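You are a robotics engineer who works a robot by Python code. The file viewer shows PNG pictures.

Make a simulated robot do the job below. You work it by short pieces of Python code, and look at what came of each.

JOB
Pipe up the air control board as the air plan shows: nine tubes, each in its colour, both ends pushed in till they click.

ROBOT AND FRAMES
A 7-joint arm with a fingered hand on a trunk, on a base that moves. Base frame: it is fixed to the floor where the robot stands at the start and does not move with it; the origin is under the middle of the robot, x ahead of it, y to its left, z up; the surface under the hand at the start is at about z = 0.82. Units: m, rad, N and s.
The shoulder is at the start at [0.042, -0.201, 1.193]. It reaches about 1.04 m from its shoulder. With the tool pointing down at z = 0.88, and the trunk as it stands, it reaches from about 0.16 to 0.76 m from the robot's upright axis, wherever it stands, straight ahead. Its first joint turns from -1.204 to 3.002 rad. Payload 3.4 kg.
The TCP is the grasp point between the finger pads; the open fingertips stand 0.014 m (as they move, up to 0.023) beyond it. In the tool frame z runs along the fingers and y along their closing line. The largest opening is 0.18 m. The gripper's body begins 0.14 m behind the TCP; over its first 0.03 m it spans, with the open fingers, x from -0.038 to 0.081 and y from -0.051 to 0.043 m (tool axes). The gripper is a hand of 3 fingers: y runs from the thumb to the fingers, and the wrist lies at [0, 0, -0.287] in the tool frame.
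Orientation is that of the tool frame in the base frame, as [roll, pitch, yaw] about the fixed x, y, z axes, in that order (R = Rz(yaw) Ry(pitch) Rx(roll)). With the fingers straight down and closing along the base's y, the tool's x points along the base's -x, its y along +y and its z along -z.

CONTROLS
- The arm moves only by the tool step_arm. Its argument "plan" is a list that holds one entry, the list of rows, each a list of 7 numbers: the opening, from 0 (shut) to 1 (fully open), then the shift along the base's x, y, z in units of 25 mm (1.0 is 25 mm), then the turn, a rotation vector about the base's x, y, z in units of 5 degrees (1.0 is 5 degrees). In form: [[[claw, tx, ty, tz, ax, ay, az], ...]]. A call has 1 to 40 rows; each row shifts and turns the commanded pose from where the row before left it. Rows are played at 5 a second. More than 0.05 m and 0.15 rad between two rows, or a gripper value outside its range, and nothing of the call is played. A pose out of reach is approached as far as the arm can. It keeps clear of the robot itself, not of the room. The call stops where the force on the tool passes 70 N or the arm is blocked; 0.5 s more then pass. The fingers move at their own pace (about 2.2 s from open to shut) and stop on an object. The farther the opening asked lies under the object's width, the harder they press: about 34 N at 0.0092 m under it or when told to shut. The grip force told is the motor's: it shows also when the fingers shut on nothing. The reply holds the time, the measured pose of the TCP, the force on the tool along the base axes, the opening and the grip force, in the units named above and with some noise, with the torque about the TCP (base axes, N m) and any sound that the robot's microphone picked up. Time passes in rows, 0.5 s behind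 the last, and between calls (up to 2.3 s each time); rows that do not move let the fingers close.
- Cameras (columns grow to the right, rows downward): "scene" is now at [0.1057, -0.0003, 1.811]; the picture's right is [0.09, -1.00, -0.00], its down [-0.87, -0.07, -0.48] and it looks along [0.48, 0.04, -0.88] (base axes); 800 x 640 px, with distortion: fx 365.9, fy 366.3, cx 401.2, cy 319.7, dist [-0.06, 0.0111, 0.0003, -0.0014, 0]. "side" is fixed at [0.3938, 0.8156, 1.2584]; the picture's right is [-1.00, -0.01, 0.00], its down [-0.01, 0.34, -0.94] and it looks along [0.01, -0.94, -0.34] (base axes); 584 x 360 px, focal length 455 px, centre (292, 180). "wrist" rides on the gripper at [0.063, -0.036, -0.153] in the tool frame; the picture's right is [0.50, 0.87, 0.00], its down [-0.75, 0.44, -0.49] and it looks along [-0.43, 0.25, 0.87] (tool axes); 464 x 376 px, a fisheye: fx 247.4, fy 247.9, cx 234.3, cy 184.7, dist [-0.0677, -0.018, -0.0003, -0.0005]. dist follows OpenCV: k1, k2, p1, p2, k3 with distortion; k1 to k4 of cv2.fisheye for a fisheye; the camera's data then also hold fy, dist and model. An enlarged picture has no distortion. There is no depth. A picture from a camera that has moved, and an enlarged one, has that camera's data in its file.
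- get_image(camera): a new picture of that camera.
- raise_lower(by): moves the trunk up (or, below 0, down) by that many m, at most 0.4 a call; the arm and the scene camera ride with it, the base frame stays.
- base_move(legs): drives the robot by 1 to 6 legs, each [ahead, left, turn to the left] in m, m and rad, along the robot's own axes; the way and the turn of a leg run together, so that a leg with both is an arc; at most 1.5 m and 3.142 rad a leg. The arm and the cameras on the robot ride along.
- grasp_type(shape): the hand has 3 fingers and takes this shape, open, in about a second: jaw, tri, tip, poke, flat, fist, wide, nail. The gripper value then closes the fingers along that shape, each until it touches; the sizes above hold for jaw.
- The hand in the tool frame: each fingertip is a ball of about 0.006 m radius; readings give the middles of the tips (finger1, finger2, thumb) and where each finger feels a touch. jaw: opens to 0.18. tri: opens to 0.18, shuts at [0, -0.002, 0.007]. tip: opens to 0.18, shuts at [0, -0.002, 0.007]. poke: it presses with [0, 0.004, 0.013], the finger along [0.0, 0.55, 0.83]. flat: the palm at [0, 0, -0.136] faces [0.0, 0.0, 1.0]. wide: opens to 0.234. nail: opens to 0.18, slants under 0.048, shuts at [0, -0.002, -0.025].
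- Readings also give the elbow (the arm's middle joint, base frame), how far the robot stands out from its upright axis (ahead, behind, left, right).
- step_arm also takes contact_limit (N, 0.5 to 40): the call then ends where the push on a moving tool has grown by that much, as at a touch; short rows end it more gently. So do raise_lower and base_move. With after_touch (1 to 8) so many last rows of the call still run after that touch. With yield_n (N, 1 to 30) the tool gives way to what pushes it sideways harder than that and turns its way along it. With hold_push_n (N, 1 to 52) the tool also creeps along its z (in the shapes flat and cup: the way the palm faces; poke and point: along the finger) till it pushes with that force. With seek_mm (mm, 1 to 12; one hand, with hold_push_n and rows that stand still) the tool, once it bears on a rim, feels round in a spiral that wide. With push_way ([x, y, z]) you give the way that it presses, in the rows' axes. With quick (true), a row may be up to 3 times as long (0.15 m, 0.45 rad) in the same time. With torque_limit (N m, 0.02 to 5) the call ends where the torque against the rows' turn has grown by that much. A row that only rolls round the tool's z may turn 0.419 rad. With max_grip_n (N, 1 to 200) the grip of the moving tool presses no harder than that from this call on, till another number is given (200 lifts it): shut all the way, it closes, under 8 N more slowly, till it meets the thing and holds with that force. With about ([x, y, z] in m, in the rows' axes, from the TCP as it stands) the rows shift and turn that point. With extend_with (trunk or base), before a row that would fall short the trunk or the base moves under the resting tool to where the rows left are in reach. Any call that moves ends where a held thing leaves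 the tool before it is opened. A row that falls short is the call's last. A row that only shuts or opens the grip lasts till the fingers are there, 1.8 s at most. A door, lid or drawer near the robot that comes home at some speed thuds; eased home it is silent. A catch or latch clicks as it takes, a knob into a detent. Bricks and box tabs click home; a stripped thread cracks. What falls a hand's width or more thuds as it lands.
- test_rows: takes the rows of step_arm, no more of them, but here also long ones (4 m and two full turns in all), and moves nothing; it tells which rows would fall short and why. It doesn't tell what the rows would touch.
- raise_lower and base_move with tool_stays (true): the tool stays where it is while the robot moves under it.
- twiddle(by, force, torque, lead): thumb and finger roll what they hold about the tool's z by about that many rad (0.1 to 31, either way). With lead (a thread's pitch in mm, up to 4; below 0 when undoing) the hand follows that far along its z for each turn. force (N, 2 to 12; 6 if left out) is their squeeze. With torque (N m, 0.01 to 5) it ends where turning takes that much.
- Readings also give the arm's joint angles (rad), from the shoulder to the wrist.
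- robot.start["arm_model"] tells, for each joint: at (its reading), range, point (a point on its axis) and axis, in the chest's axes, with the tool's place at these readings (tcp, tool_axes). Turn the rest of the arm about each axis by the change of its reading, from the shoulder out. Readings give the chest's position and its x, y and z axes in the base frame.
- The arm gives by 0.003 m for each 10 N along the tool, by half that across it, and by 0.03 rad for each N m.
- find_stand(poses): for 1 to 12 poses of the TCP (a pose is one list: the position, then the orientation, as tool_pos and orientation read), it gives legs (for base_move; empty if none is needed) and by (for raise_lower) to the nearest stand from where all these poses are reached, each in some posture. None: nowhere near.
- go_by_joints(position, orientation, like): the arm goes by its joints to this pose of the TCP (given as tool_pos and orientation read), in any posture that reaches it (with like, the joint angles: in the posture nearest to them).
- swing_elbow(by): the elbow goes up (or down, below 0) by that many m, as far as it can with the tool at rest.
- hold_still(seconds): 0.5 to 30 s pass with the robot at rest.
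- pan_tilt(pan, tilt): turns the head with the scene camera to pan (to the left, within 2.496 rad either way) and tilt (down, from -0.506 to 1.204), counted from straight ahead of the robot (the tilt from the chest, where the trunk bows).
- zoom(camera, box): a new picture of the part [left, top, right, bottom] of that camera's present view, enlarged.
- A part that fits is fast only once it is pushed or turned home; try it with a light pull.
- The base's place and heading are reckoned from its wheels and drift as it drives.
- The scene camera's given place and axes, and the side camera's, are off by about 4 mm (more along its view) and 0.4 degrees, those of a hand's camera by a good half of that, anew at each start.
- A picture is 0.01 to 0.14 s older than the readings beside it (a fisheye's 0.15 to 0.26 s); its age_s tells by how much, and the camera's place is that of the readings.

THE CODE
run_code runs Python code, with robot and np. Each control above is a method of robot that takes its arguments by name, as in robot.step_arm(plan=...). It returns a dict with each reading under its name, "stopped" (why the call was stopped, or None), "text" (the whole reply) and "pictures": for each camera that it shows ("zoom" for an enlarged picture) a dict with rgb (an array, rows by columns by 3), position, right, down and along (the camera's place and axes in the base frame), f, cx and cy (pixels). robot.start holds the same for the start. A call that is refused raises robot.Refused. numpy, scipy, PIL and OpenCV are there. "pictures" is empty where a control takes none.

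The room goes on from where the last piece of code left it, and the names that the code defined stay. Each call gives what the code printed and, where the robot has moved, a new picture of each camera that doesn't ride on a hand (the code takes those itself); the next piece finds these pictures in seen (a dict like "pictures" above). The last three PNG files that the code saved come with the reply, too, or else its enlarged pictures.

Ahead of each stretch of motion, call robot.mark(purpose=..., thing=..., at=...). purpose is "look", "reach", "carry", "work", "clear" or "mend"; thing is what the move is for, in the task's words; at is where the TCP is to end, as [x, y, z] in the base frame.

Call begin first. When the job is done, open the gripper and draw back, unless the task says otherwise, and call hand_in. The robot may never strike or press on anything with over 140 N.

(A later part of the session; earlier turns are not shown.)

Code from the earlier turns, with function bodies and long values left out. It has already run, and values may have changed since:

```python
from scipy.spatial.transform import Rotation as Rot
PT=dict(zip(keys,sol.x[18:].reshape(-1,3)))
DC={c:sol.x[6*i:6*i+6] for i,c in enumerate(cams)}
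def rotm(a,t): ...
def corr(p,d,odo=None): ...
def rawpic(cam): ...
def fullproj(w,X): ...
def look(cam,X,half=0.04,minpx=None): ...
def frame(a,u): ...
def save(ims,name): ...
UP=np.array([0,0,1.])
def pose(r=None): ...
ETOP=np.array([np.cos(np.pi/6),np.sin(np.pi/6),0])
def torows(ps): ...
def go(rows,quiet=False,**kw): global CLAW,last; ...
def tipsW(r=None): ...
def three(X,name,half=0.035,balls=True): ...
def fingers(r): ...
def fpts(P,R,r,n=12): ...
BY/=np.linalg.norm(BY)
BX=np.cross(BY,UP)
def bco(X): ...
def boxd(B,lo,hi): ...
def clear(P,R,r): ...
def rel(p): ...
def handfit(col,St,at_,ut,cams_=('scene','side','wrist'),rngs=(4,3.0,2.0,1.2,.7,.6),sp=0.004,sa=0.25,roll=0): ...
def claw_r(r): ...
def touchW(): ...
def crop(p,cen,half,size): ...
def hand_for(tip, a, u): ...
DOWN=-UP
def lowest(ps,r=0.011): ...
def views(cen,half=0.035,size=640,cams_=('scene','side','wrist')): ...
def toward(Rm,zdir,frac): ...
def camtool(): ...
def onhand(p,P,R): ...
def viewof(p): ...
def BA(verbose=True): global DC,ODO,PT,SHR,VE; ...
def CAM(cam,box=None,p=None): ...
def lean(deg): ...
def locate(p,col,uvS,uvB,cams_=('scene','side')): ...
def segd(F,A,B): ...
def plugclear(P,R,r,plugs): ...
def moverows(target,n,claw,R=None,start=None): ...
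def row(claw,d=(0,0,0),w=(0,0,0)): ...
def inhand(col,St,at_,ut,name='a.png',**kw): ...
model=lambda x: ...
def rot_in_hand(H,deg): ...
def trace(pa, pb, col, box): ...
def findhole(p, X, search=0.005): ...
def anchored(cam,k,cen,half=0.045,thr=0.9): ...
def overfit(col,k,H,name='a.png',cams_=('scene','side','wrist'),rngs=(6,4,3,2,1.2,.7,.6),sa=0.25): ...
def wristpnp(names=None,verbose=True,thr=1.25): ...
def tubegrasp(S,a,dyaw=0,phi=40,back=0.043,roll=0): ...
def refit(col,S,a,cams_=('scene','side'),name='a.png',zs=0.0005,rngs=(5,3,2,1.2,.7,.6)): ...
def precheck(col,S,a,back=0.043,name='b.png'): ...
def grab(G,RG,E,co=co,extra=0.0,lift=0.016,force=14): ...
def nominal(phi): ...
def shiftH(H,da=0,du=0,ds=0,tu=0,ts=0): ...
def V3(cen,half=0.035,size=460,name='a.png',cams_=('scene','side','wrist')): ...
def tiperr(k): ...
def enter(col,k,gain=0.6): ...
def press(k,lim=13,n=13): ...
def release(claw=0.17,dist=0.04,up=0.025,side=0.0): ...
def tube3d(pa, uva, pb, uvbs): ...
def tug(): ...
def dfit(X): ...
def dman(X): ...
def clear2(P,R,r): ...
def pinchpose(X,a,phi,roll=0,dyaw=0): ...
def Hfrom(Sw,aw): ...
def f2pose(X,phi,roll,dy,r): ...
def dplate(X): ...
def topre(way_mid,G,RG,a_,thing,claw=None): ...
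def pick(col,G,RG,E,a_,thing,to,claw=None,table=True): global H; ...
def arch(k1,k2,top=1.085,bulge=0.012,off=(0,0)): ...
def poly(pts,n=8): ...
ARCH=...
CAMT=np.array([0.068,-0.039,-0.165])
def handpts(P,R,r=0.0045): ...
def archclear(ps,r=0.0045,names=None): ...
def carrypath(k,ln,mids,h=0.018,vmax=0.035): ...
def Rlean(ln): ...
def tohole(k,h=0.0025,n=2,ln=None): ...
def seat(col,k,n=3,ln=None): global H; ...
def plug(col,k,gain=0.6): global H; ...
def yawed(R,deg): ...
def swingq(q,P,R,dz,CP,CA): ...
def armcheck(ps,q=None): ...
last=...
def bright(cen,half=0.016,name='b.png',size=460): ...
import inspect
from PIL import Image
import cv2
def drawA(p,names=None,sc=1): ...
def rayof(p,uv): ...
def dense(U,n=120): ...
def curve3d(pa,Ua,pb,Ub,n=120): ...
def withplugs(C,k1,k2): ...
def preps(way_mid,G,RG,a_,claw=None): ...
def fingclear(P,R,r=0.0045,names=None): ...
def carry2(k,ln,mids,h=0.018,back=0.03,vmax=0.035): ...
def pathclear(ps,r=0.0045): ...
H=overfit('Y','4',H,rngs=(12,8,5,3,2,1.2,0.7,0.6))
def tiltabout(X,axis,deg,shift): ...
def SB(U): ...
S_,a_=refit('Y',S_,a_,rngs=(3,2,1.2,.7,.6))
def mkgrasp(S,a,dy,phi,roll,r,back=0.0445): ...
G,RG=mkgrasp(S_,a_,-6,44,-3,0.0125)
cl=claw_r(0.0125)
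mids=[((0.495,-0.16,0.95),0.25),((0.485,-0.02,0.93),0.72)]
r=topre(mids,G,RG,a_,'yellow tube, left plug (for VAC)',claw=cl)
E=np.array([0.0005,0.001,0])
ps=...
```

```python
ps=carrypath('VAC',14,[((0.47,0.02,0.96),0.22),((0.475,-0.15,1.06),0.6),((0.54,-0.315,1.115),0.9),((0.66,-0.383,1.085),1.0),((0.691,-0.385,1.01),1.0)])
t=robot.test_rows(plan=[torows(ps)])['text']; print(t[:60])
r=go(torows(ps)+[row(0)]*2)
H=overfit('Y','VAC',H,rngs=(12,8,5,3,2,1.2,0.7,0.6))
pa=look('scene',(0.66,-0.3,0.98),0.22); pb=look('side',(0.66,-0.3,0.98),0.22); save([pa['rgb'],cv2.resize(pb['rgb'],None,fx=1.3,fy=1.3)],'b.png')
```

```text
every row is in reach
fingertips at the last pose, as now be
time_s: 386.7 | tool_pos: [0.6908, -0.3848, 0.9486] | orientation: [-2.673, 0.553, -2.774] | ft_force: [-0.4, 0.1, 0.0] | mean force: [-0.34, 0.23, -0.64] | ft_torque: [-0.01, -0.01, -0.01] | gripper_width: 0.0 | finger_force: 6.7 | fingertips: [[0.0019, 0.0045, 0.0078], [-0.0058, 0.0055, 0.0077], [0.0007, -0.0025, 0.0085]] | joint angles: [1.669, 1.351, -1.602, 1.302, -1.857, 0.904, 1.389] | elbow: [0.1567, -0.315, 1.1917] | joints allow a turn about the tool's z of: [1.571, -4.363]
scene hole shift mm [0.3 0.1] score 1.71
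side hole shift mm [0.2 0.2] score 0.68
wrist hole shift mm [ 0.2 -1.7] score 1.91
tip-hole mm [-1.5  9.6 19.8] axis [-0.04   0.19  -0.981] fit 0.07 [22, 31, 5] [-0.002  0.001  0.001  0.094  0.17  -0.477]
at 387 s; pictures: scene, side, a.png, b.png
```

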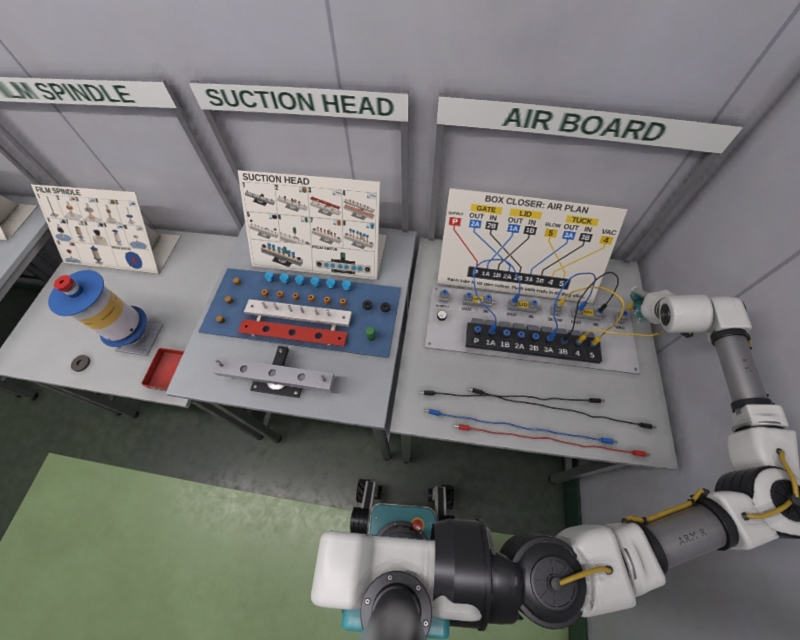

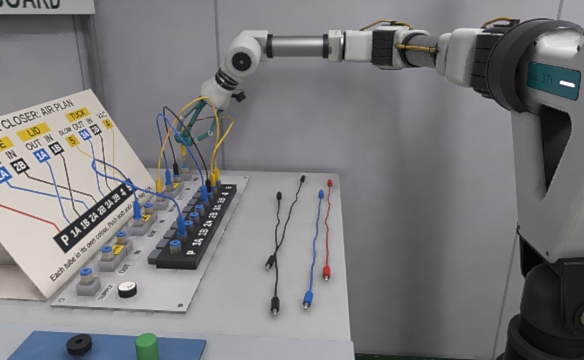

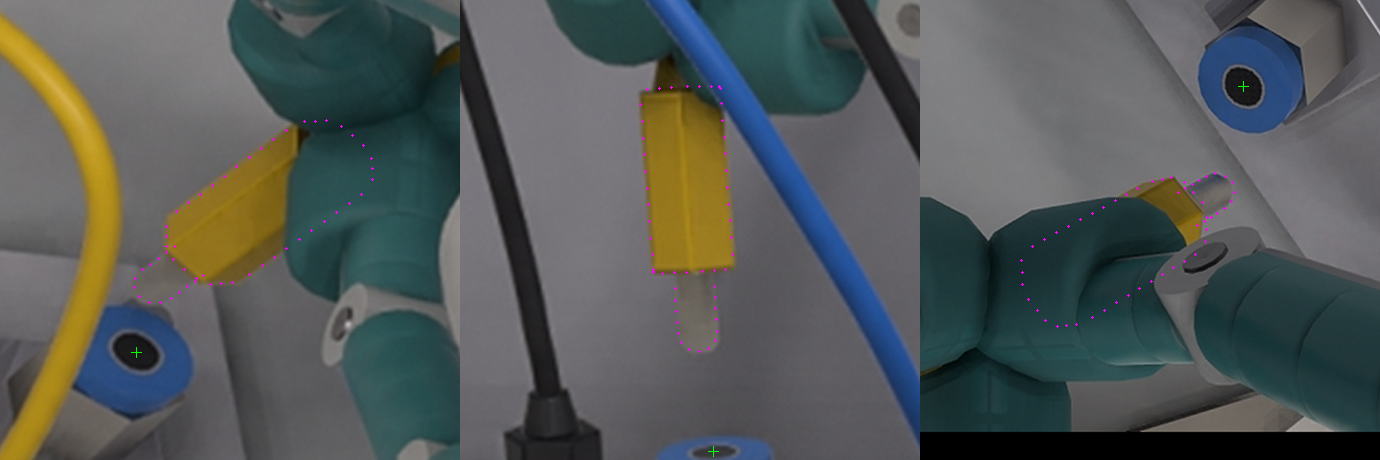

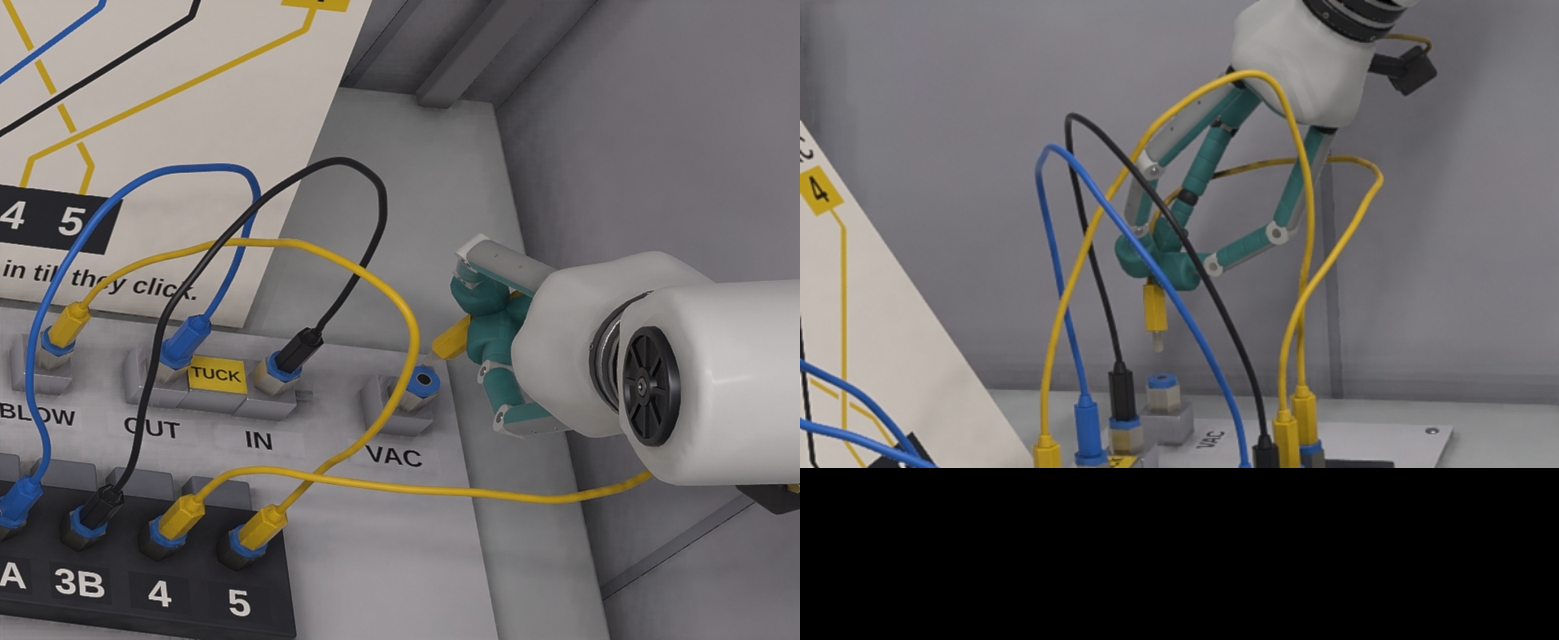

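```python
P,R=pose(); u=R@H['u']; print(np.degrees(np.arctan2(u@BY,-u@BX)))
for ln in (-5,0,5,10,15):
    Pt,Rt=hand_for(PT['VAC']+UP*0.0035,DOWN,lean(ln))
    ps=[(P,R,0),(Pt,Rt,0),(Pt-UP*0.016,Rt,0)]
    print(ln,Rt[:,2].round(2),(Pt+Rt@CAMT).round(3)); archclear(ps); armcheck(ps)
w=robot.get_image(camera='wrist')['pictures']['wrist']; Image.fromarray(w['rgb']).resize((928,752),Image.LANCZOS).save('a.png')
```

```text
13.130893590925355
-5 [ 0.72 -0.17 -0.67] [ 0.543 -0.43   1.032]
3 {('K1', 'fing'): (0.031, 2)}
{('wall', 'fore'): (0.039, 1)} q [ 1.55  1.41 -1.65  1.3  -1.7   0.58  0.93] q6max 0.89 elbow [ 0.133 -0.33   1.178]
0 [ 0.7  -0.23 -0.67] [ 0.54  -0.416  1.032]
3 {('K1', 'fing'): (0.028, 2), ('Y1', 'body'): (0.038, 2)}
{} q [ 1.58  1.4  -1.65  1.35 -1.88  0.64  1.16] q6max 0.89 elbow [ 0.138 -0.329  1.181]
5 [ 0.68 -0.29 -0.67] [ 0.538 -0.402  1.032]
3 {('K1', 'fing'): (0.024, 2), ('Y1', 'body'): (0.026, 2)}
{} q [ 1.6   1.38 -1.65  1.38 -2.02  0.71  1.36] q6max 0.89 elbow [ 0.146 -0.327  1.182]
10 [ 0.65 -0.35 -0.67] [ 0.537 -0.388  1.032]
3 {('K1', 'fing'): (0.021, 2), ('Y1', 'body'): (0.014, 2)}
{} q [ 1.62  1.36 -1.66  1.41 -2.13  0.79  1.53] q6max 0.89 elbow [ 0.155 -0.324  1.184]
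15 [ 0.62 -0.41 -0.67] [ 0.537 -0.374  1.032]
3 {('K1', 'fing'): (0.016, 2), ('Y1', 'body'): (0.001, 2)}
{('Y1', 'fore'): (0.039, 2)} q [ 1.64  1.33 -1.67  1.42 -2.21  0.87  1.67] q6max 0.9 elbow [ 0.166 -0.321  1.185]
at 387 s; pictures: a.png
```

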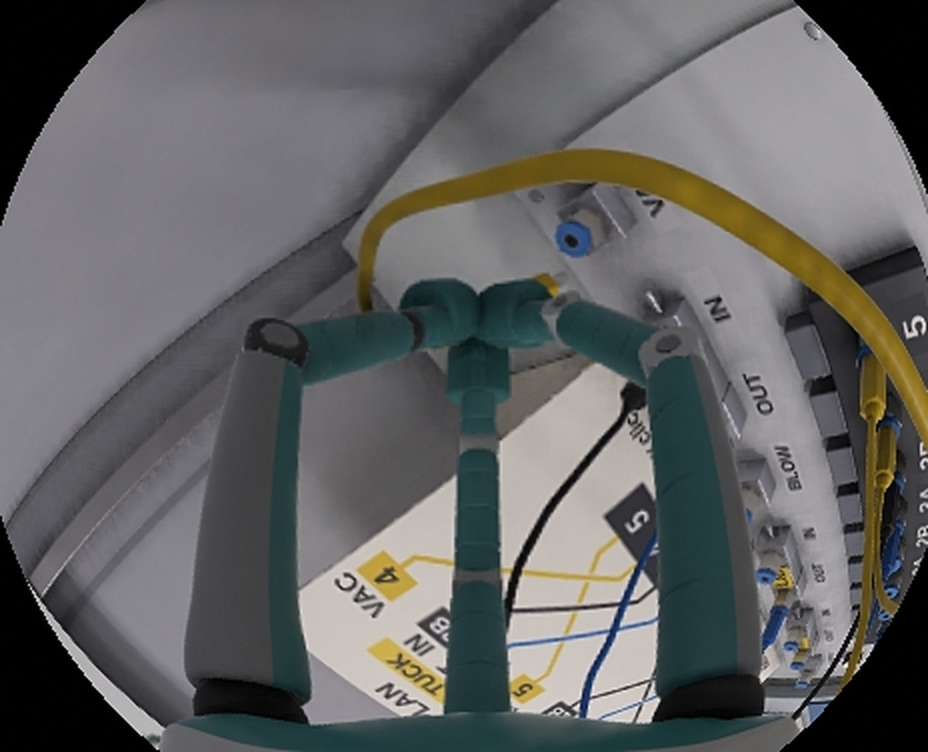

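```python
side_poly=SB([(1287,410),(1285,350),(1305,290),(1345,235),(1381,185),(1370,165),(1335,158),(1250,163),(1180,185),(1155,215)])
for uv in [(225,473),(270,470),(340,483),(450,492),(560,499),(650,477)]:
    e,X=tube3d(pa,uv,pb,side_poly); print(uv,round(e,1),X.round(3))
print('cam',(P+R@CAMT).round(3),CAMT)
# wrist rays vs side polyline
wc=corr(rawpic('wrist'),DC['wrist'],None)
def wdist(X,U):
    q=fullproj(wc,np.array(X,float))[0]*2; return np.min(np.linalg.norm(U-q,axis=1))
U=dense([(365,300),(368,240),(385,205),(450,188),(530,168),(600,163),(690,195),(780,245),(860,315),(920,410)],200)
for uv in side_poly[3:]:
    C,d=rayof(pb,uv); ss=np.arange(1.1,1.45,0.002); ds=[wdist(C+d*s,U) for s in ss]; i=np.argmin(ds); print(uv.round(),round(ds[i],1),(C+d*ss[i]).round(3))
```

```text
(225, 473) 0.0 [ 0.558 -0.193  0.997]
(270, 470) 0.0 [ 0.583 -0.237  0.957]
(340, 483) 0.0 [ 0.557 -0.247  0.995]
(450, 492) 0.0 [ 0.558 -0.299  0.992]
(560, 499) 0.0 [ 0.563 -0.357  0.982]
(650, 477) 0.2 [ 0.568 -0.388  1.001]
cam [ 0.542 -0.4    1.053] [ 0.068 -0.039 -0.165]
[419. 181.] 1.2 [ 0.578 -0.369  0.962]
[447. 142.] 19.0 [ 0.553 -0.354  0.996]
[438. 127.] 1.6 [ 0.562 -0.377  1.003]
[412. 122.] 2.7 [ 0.587 -0.406  1.001]
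[346. 125.] 1.5 [ 0.641 -0.414  0.996]
[292. 142.] 18.7 [ 0.685 -0.415  0.981]
[273. 165.] 2.0 [ 0.704 -0.423  0.961]
at 387 s; pictures: none, as the robot has not moved
```

```python
def tiprel():
    P,R=pose(); S=P+R@H['S']; a3,u3,s3=frame(R@H['a'],R@H['u']); return ((tipsW()-S)@np.c_[a3,u3,s3]*1000).round(1)
print(tiprel())
robot.mark(purpose='work',thing='yellow plug into VAC',at=list(map(float,PT['VAC']+UP*0.045)))
r=tohole('VAC',0.0035,3,8); print(r['tool_pos'],r['stopped'])
H=overfit('Y','VAC',H,name='c.png'); print(tiprel())
w=robot.get_image(camera='wrist')['pictures']['wrist']; Image.fromarray(w['rgb']).resize((696,564),Image.LANCZOS).save('a.png')
```

```text
[[-40.1   4.9  -1.1]
 [-43.4   0.6   4.4]
 [-44.1   1.4  -5.8]]
[0.6889, -0.3827, 0.9322] None
scene hole shift mm [-0.   0.6] score 1.03
side hole shift mm [0.1 0.1] score 0.76
wrist hole shift mm [-0.  -2.4] score 1.43
tip-hole mm [-0.6  1.8  3.3] axis [ 0.001  0.019 -1.   ] fit 0.1 [18, 28, 9] [-0.001 -0.     0.    -0.001  0.017  0.489]
[[-39.5   5.2  -1.3]
 [-42.7   0.9   4.3]
 [-43.6   1.7  -5.9]]
at 388 s; pictures: scene, side, c.png, a.png
```

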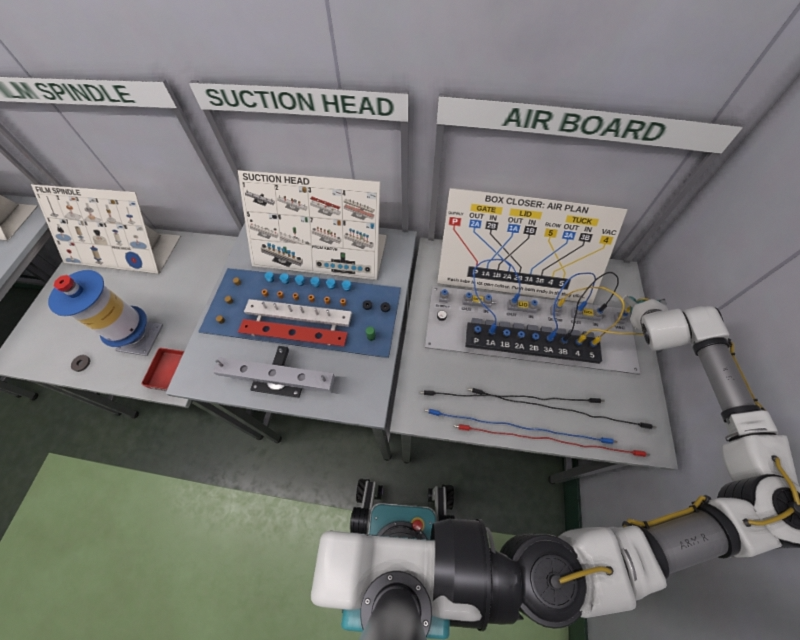

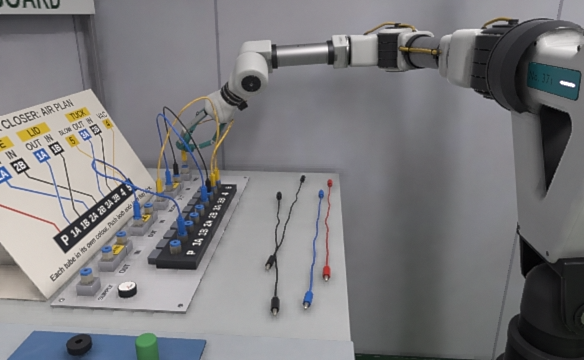

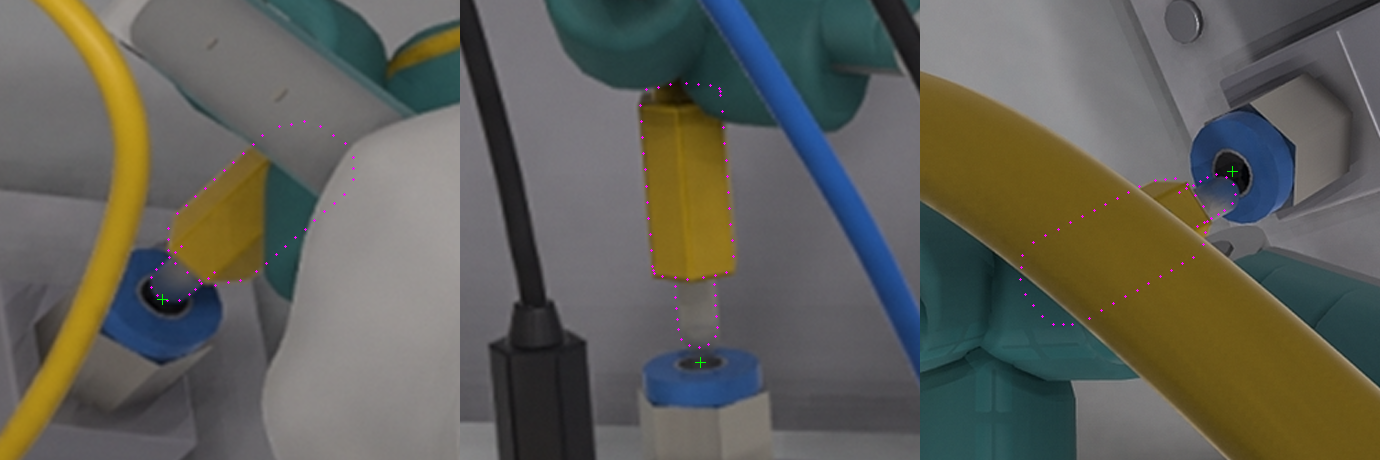

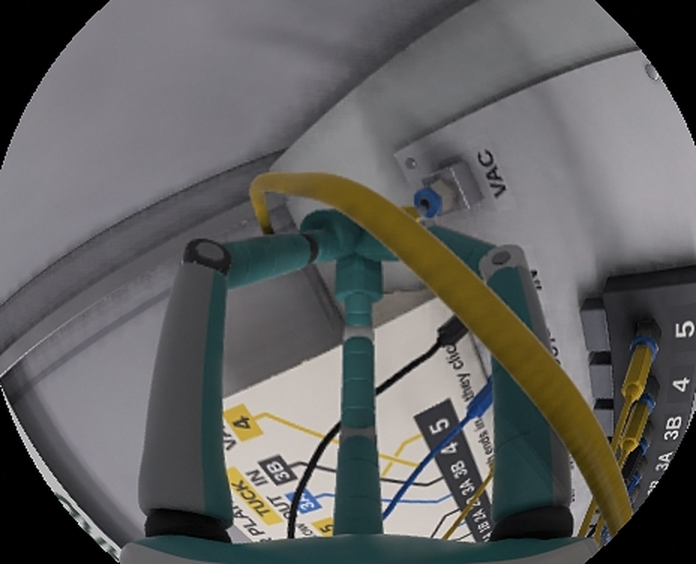

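```python
e=tiperr('VAC'); z0=pose()[0][2]
d=-e*0.8; d[2]=-0.0005
r=go([row(0,d),row(0)]+[row(0,-UP*0.002)]*7+[row(0)],contact_limit=4)
print('depth',(z0-pose()[0][2]-e[2])*1000)
H=overfit('Y','VAC',H,name='c.png',cams_=('scene','side')); print(tiprel())
def regrip_pose(k,tilt=27,hgt=0.039,azim=None):
    P,R=pose(); S=P+R@H['S']; a=R@H['a']
    z=R[:,2]; cur=np.degrees(np.arccos(-z[2])); ax=np.cross(z,DOWN); ax/=np.linalg.norm(ax)
    Rt=rotm(ax,np.radians(max(cur-tilt,0)))@R
    C=S-a*hgt
    return C-Rt@np.array([0,0,0.007]),Rt,S,a
Pt,Rt,S,a=regrip_pose('VAC'); P,R=pose()
print(Pt-P,Rt[:,2],plugclear(Pt,Rt,0.012,[(S,a)]),fingclear(Pt,Rt,0.012)); armcheck([(P,R,0),(Pt,Rt,0)])
```

```text
time_s: 390.7 | tool_pos: [0.6899, -0.3835, 0.9232] | orientation: [-2.456, 0.513, -2.564] | ft_force: [0.5, 0.6, -0.2] | ft_torque: [-0.01, 0.02, 0.02] | gripper_width: 0.0 | finger_force: 12.5 | fingertips: [[0.0023, 0.004, 0.0071], [-0.0051, 0.005, 0.0081], [0.0007, -0.0025, 0.0085]] | joint angles: [1.611, 1.379, -1.627, 1.415, -2.087, 0.782, 1.457] | elbow: [0.145, -0.3214, 1.1835] | joints allow a turn about the tool's z of: [1.571, -4.538] | stopped in row 10: the force on the tool changed by as much as was asked; the commanded pose now lies on the row's line, as far along as the tool got
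depth 5.737864133958381
scene hole shift mm [-0.4  1. ] score 0.88
side hole shift mm [0.1 0.3] score 0.61
tip-hole mm [ 0.2 -0.4 -7. ] axis [-0.037  0.025 -0.999] fit 0.02 [17, 29] [ 0.001 -0.002 -0.001  0.04  -0.003  0.494]
[[-41.1   7.9  -0.3]
 [-43.6   3.1   4.9]
 [-44.7   4.   -4.5]]
[ 0.0073  0.     -0.0043] [ 0.4082 -0.1986 -0.891 ] [np.float64(0.0062), np.float64(0.0094), np.float64(0.0106)] {'K1': [68, 17, 77, 71, 161]}
{} q [ 1.66  1.16 -1.62  0.98 -1.69  1.1   1.03] q6max 1.1 elbow [ 0.225 -0.295  1.191]
at 391 s; pictures: scene, side, c.png
```

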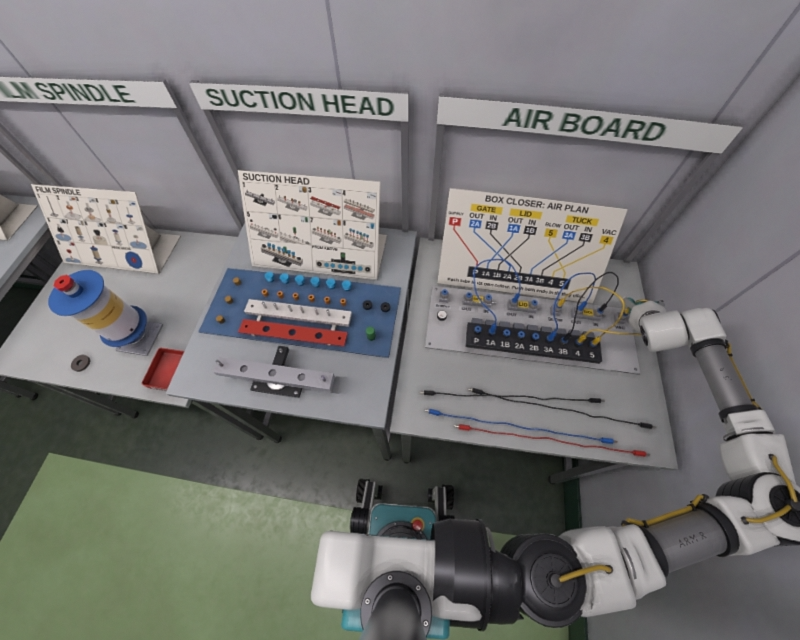

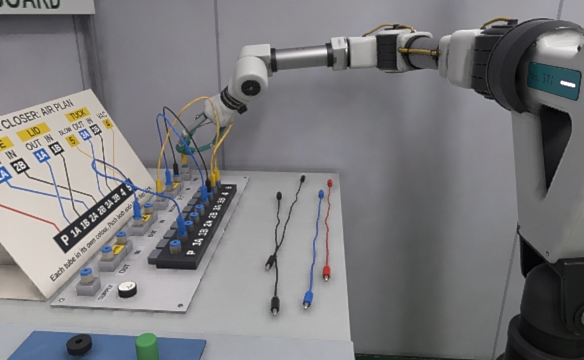

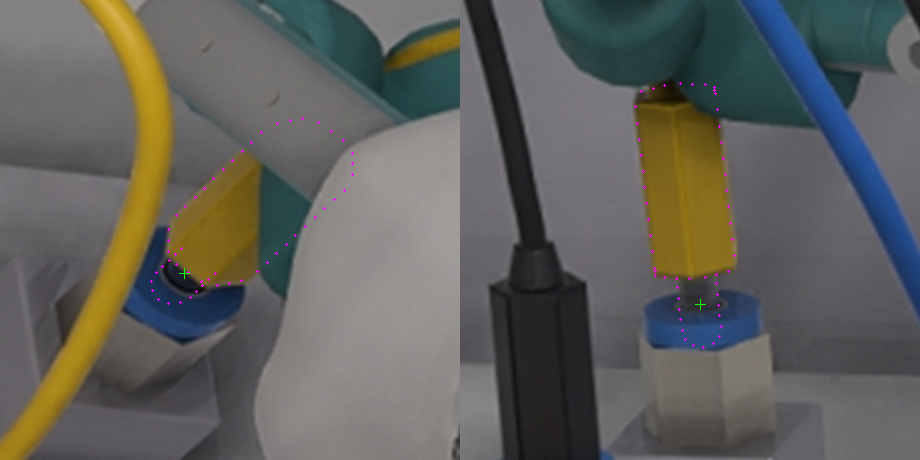

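```python
def doregrip(k,col,tilt=27,hgt=0.040,r=0.012):
    global H
    Pt,Rt,S,a=regrip_pose(k,tilt,hgt); P,R=pose(); X=tipsW().mean(0); Q=Rt@R.T
    P1=X+Q@(P-X); cl=claw_r(r)
    n=max(1,int(np.ceil(Rot.from_matrix(Q).magnitude()/0.12)))
    rv=Rot.from_matrix(Q).as_rotvec()/n; d=Pt-P1
    rows=[row(0,(P1-P)/n,rv)]*n+[row(cl,d*0.2),row(cl,d*0.4),row(cl,d*0.4),row(cl),row(cl)]
    rr=go(rows)
    P,R=pose(); H=dict(S=R.T@(S-P),a=R.T@a,u=R.T@frame(a,R@ETOP)[1])
    H=overfit(col,k,H,rngs=(8,5,3,2,1.2,0.7,0.6)); t=tiprel(); print(t,t.mean(0),touchW())
    v=views(PT[k]+UP*0.035,0.035,560); save([(255*(p['rgb']/255.)**0.6).astype(np.uint8) for p in v],'b.png')
doregrip('VAC','Y')
```

```text
time_s: 392.6 | tool_pos: [0.6981, -0.3823, 0.919] | orientation: [-2.779, 0.307, -2.695] | ft_force: [-0.6, 0.1, -0.2] | mean force: [0.35, 0.01, 0.02] | ft_torque: [0.0, 0.03, 0.0] | gripper_width: 0.0123 | finger_force: 0.0 | fingertips: [[0.0106, 0.0067, 0.0067], [-0.0115, 0.0074, 0.0075], [0.0002, -0.0129, 0.0082]] | joint angles: [1.653, 1.175, -1.583, 1.009, -1.714, 1.114, 1.049] | elbow: [0.221, -0.2933, 1.1916] | joints allow a turn about the tool's z of: [1.92, -4.014]
scene hole shift mm [-0.2  0.5] score 0.78
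side hole shift mm [0.1 0.2] score 0.62
wrist hole shift mm [ 4.2 -3.9] score 0.06
tip-hole mm [ 0.7 -1.4 -7. ] axis [-0.039 -0.001 -0.999] fit 0.07 [18, 30, 7] [-0.    -0.001  0.    -0.    -0.027  0.441]
[[-33.4  10.9   1.6]
 [-39.8  -7.1  12.7]
 [-42.4  -5.4 -10.5]] [-38.5333  -0.5333   1.2667] []
at 396 s; pictures: scene, side, a.png, b.png
```

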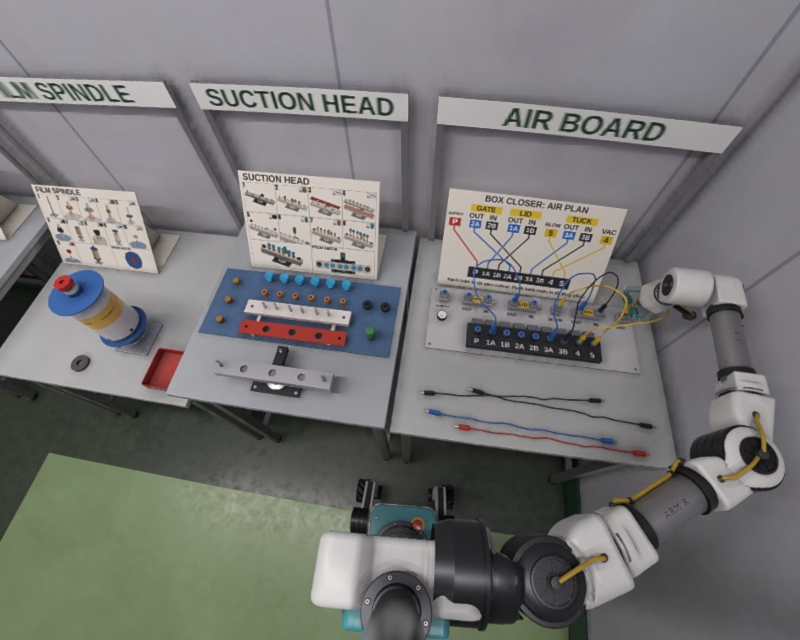

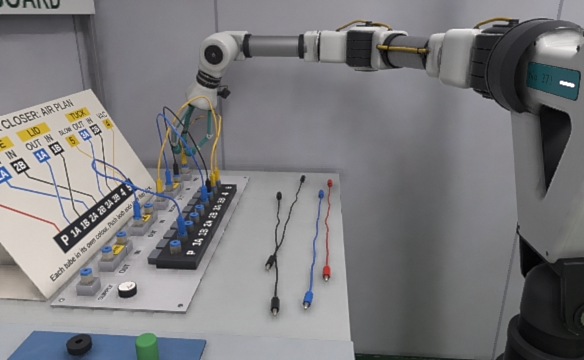

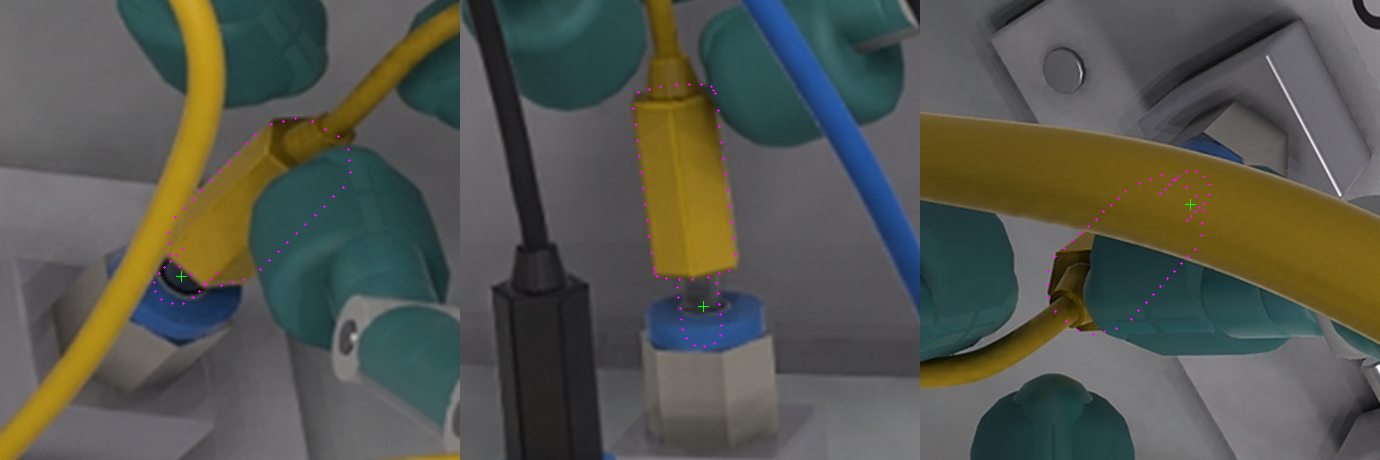

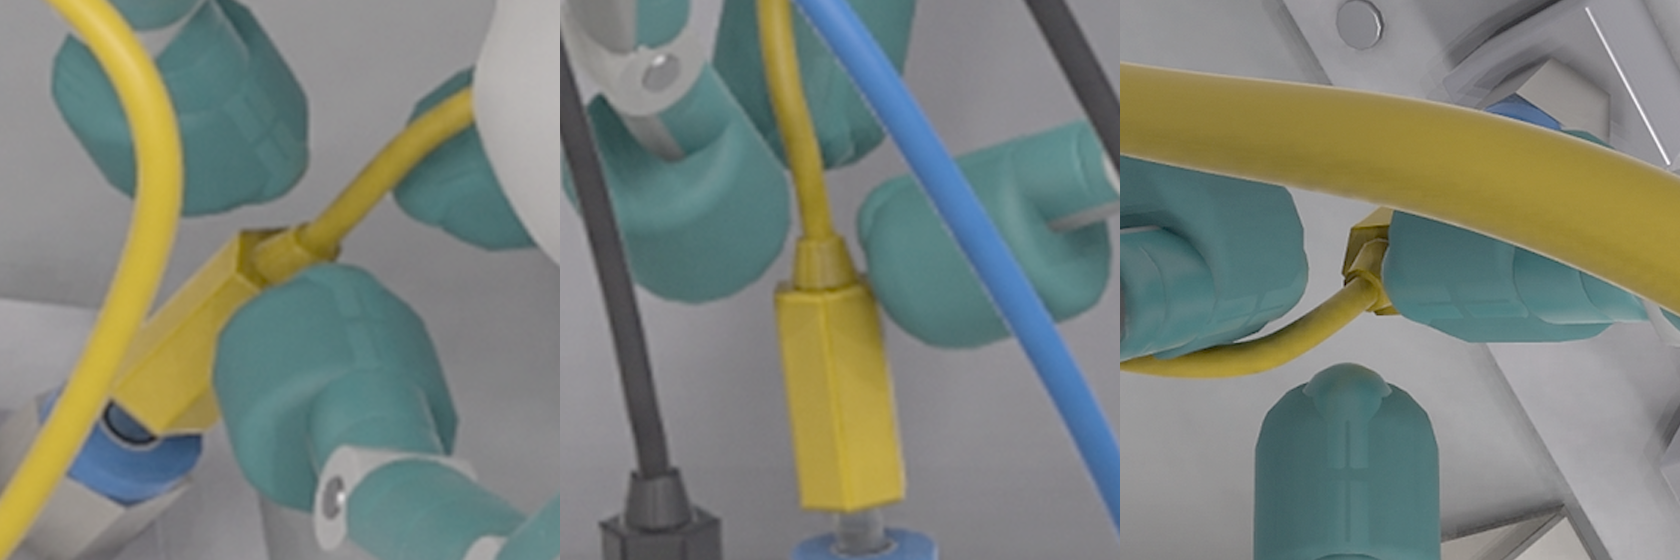

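```python
def closepress(k,lim=21,n=13,dx=(0,0,0)):
    dx=np.array(dx,float)
    r=go([row(0),row(0,dx/2),row(0,dx/2)]+[row(0,-UP*0.002)]*n,contact_limit=lim,max_grip_n=16); ok='snap' in r['text']; print('snap',ok)
    if ok: tug()
    bright(PT[k]+UP*0.018,half=0.03); return ok
closepress('VAC',dx=(-0.0015,0.0005,0))
```

```text
time_s: 402.8 | tool_pos: [0.6957, -0.3841, 0.914] | orientation: [-2.773, 0.319, -2.695] | ft_force: [-3.9, 2.2, 7.4] | ft_torque: [0.01, -0.01, 0.04] | gripper_width: 0.0001 | finger_force: 4.6 | fingertips: [[0.0024, 0.0016, 0.0064], [-0.0067, 0.0008, 0.0074], [0.0, -0.0052, 0.0084]] | touch: [[0.0008, 0.0014, 0.012], [-0.0031, 0.0014, 0.0099], [-0.0011, -0.0029, 0.0088]] | joint angles: [1.63, 1.182, -1.574, 1.014, -1.714, 1.089, 1.052] | elbow: [0.2171, -0.2933, 1.1871] | joints allow a turn about the tool's z of: [1.92, -4.014] | stopped in row 16: the force on the tool changed by as much as was asked; the commanded pose now lies on the row's line, as far along as the tool got
snap False
at 403 s; pictures: scene, side, b.png
```

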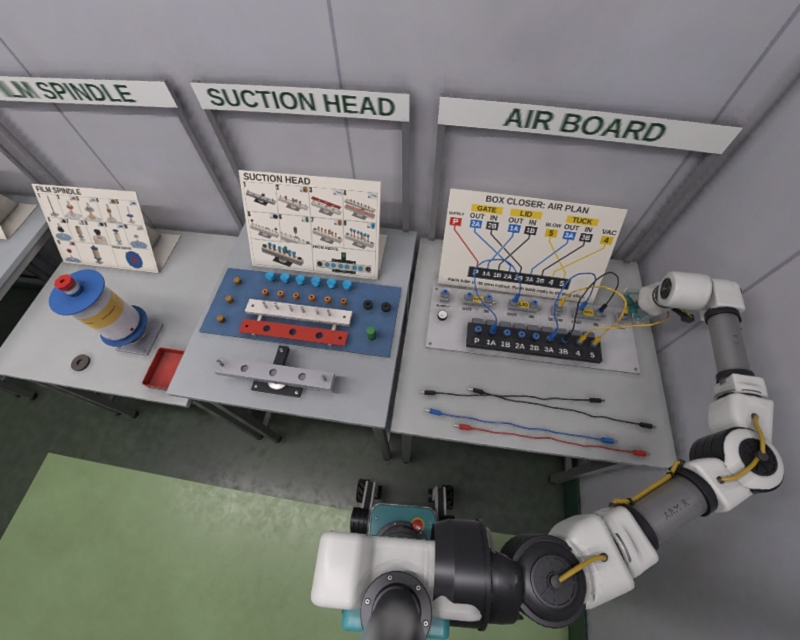

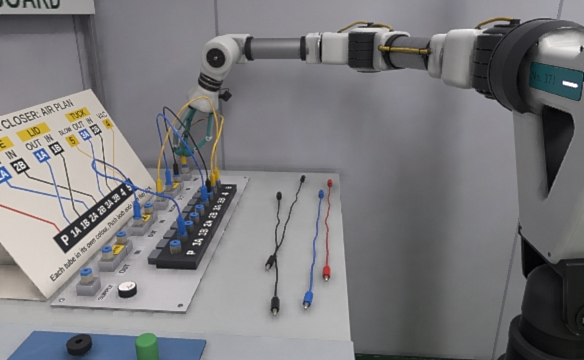

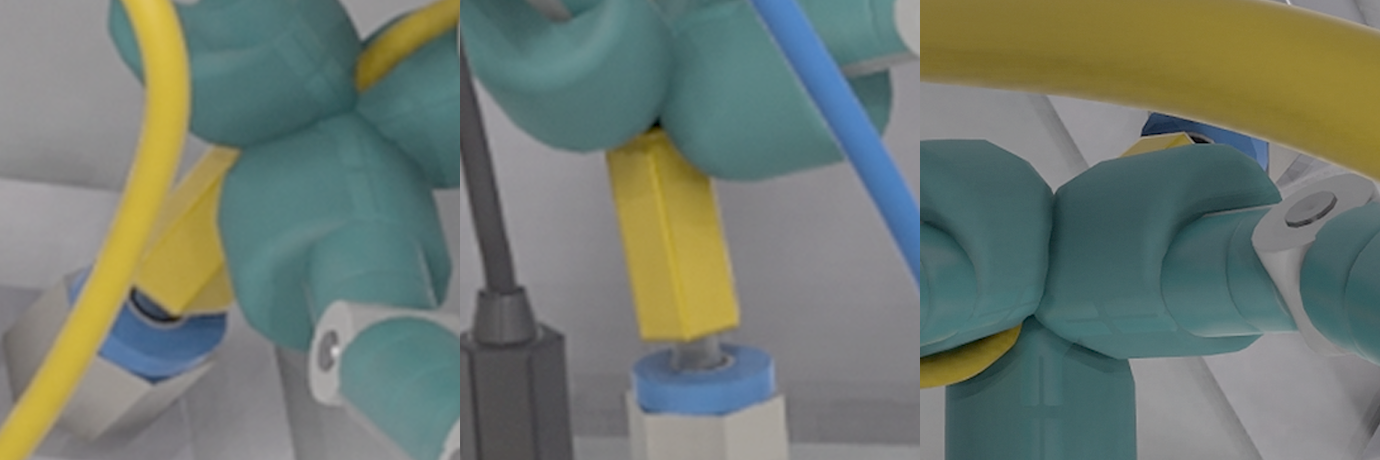

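```python
def measure(col,k,a0=(-0.1,0,-1),h0=0.005,cams_=('scene','side')):
    global H
    P,R=pose(); a0=np.array(a0,float); a0/=np.linalg.norm(a0)
    H=dict(S=R.T@(PT[k]+UP*h0-P),a=R.T@a0,u=R.T@frame(a0,R@ETOP)[1])
    H=overfit(col,k,H,rngs=(8,5,3,2,1.2,0.7,0.6),cams_=cams_); S=P+R@H['S']; a=R@H['a']
    print('S-hole',((S-PT[k])*1000).round(1),'tips-hole',((tipsW()-PT[k])*1000).round(1).tolist()); t=tiprel(); print(t.tolist(),t.mean(0))
    return S,a
S,a=measure('Y','VAC',(-0.13,0.05,-1)); print(last['text'])
```

```text
scene hole shift mm [-0.4  1. ] score 0.67
side hole shift mm [-0.   0.3] score 0.61
tip-hole mm [-1.7  6.2 -7.5] axis [-0.148  0.183 -0.972] fit 0.07 [7, 25] [ 0.    -0.001 -0.001  0.032  0.134  0.279]
S-hole [0.2 3.8 5.1] tips-hole [[-2.1, -1.8, 39.2], [6.4, 1.0, 41.5], [2.8, -7.2, 40.5]]
[[-33.9, 7.4, 0.1], [-36.8, -0.3, 4.1], [-36.9, 2.4, -4.5]] [-35.8667   3.1667  -0.1   ]
time_s: 402.8
tool_pos: [0.6957, -0.3841, 0.914]
orientation: [-2.773, 0.319, -2.695]
ft_force: [-3.9, 2.2, 7.4]
ft_torque: [0.01, -0.01, 0.04]
gripper_width: 0.0001
finger_force: 4.6
shape: jaw
fingertips: [[0.0024, 0.0016, 0.0064], [-0.0067, 0.0008, 0.0074], [0.0, -0.0052, 0.0084]]
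touch: [[0.0008, 0.0014, 0.012], [-0.0031, 0.0014, 0.0099], [-0.0011, -0.0029, 0.0088]]
joint angles: [1.63, 1.182, -1.574, 1.014, -1.714, 1.089, 1.052]
elbow: [0.2171, -0.2933, 1.1871]
joints allow a turn about the tool's z of: [1.92, -4.014]
trunk travel left (down, up): [-0.299, 0.244]
robot x, y, heading: [0.0008, 0.2512, -0.001]
stands out: [0.72, 0.264, 0.258, 0.689]
chest position: [0.0244, 0.2456, 1.1922]
chest axes: [[0.9972, -0.0004, -0.0747], [0.0007, 1.0, 0.0046], [0.0747, -0.0046, 0.9972]]
head pan, tilt: [0.086, 1.066]
stopped in row 16: the force on the tool changed by as much as was asked; the commanded pose now lies on the row's line, as far along as the tool got
at 403 s; pictures: a.png
```

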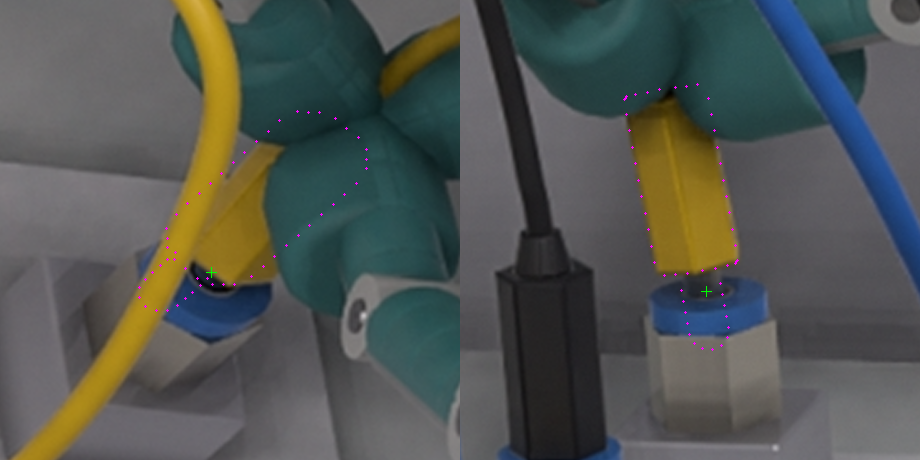

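```python
r=go([row(0,(-0.002,0.0013,0.0008))]*2+[row(0)]*2)
S,a=measure('Y','VAC',(-0.05,0.0,-1),cams_=('side','scene','wrist'))
bright(PT['VAC']+UP*0.018,half=0.03);
```

```text
time_s: 403.7 | tool_pos: [0.6933, -0.3801, 0.9152] | orientation: [-2.775, 0.313, -2.696] | ft_force: [-0.3, -0.5, 6.2] | mean force: [-0.79, -0.25, 5.32] | ft_torque: [-0.01, -0.04, -0.01] | gripper_width: 0.0001 | finger_force: 5.0 | fingertips: [[0.0024, 0.0016, 0.0064], [-0.0067, 0.0008, 0.0074], [0.0, -0.0052, 0.0084]] | touch: [[-0.0002, 0.0004, 0.0081], [-0.0043, 0.0013, 0.0104], -] | joint angles: [1.635, 1.19, -1.576, 1.037, -1.724, 1.101, 1.068] | elbow: [0.2136, -0.2959, 1.1901] | joints allow a turn about the tool's z of: [1.92, -4.014]
side hole shift mm [-0.   0.3] score 0.64
scene hole shift mm [-0.5  0.9] score 0.46
wrist hole shift mm [5.2 2. ] score 0.35
tip-hole mm [-0.2  1.3 -8.4] axis [-0.061  0.049 -0.997] fit 0.08 [25, 8, 7] [ 0.    -0.001 -0.001  0.016  0.048  0.289]
S-hole [0.6 0.7 4.6] tips-hole [[-4.5, 2.2, 40.4], [3.9, 5.0, 42.6], [0.4, -3.2, 41.7]]
[[-35.3, 7.6, 2.5], [-37.9, -0.4, 6.3], [-37.2, 2.2, -2.3]] [-36.8      3.1333   2.1667]
at 404 s; pictures: scene, side, a.png, b.png
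```

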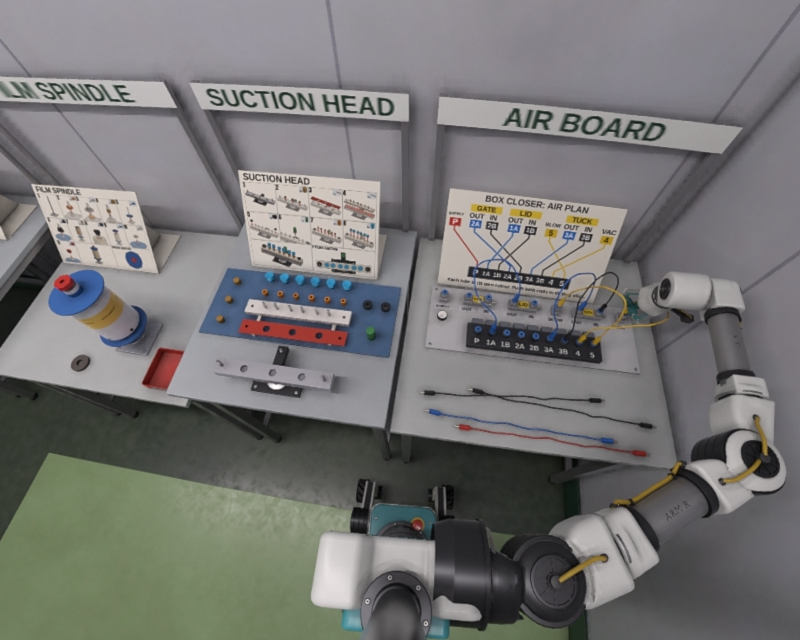

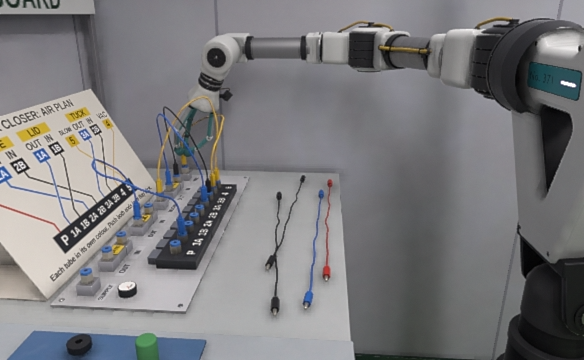

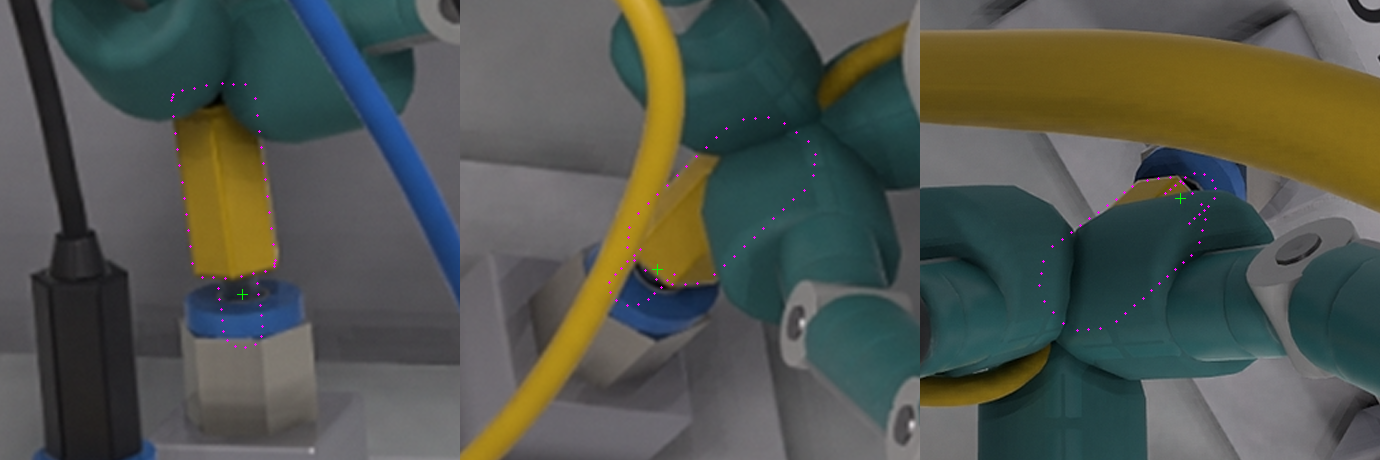

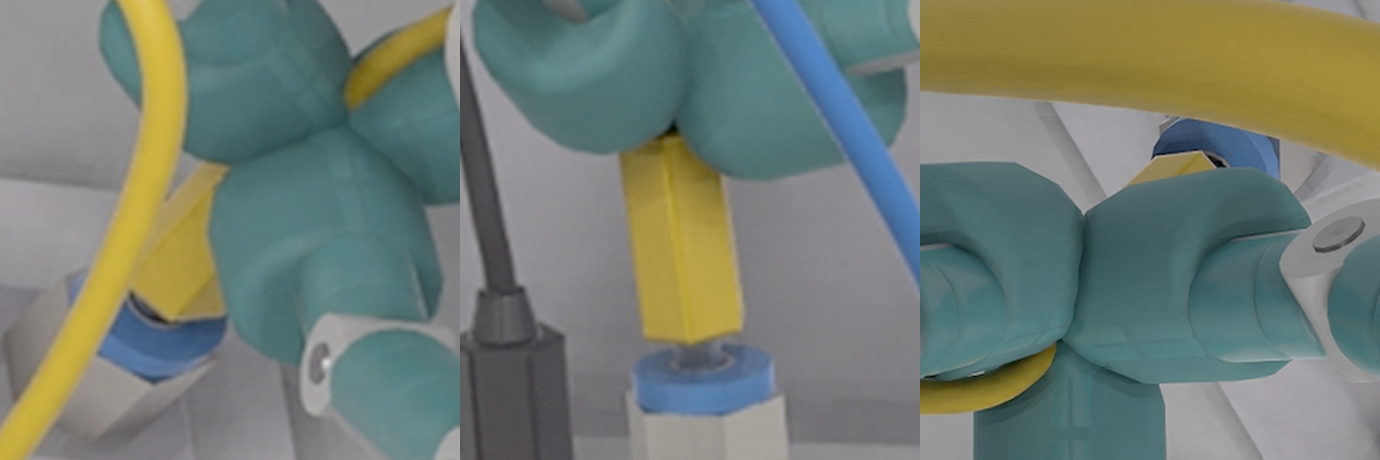

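```python
r=go([row(0,(-0.0012,0,-0.001))]+[row(0,(-0.00015,0.0001,-0.002))]*8,contact_limit=17); ok='snap' in r['text']; print('snap',ok)
if ok: tug()
bright(PT['VAC']+UP*0.018,half=0.03);
```

```text
time_s: 405.8 | tool_pos: [0.6901, -0.3802, 0.9074] | orientation: [-2.769, 0.321, -2.695] | ft_force: [-2.2, -2.2, 18.9] | ft_torque: [-0.06, -0.12, -0.02] | gripper_width: 0.0001 | finger_force: 5.0 | fingertips: [[0.0009, 0.0005, 0.0067], [-0.0079, -0.0002, 0.0055], [0.0002, -0.0069, 0.0082]] | touch: [[-0.0008, -0.0015, 0.0099], [-0.0047, 0.0001, 0.01], [-0.0011, -0.005, 0.0105]] | joint angles: [1.613, 1.197, -1.574, 1.047, -1.724, 1.072, 1.079] | elbow: [0.2145, -0.2993, 1.187] | joints allow a turn about the tool's z of: [1.92, -4.014] | heard: snap
snap True
tug [0.6895, -0.3789, 0.9118] [1.8, -2.2, -1.4] None
at 408 s; pictures: scene, side, b.png
```

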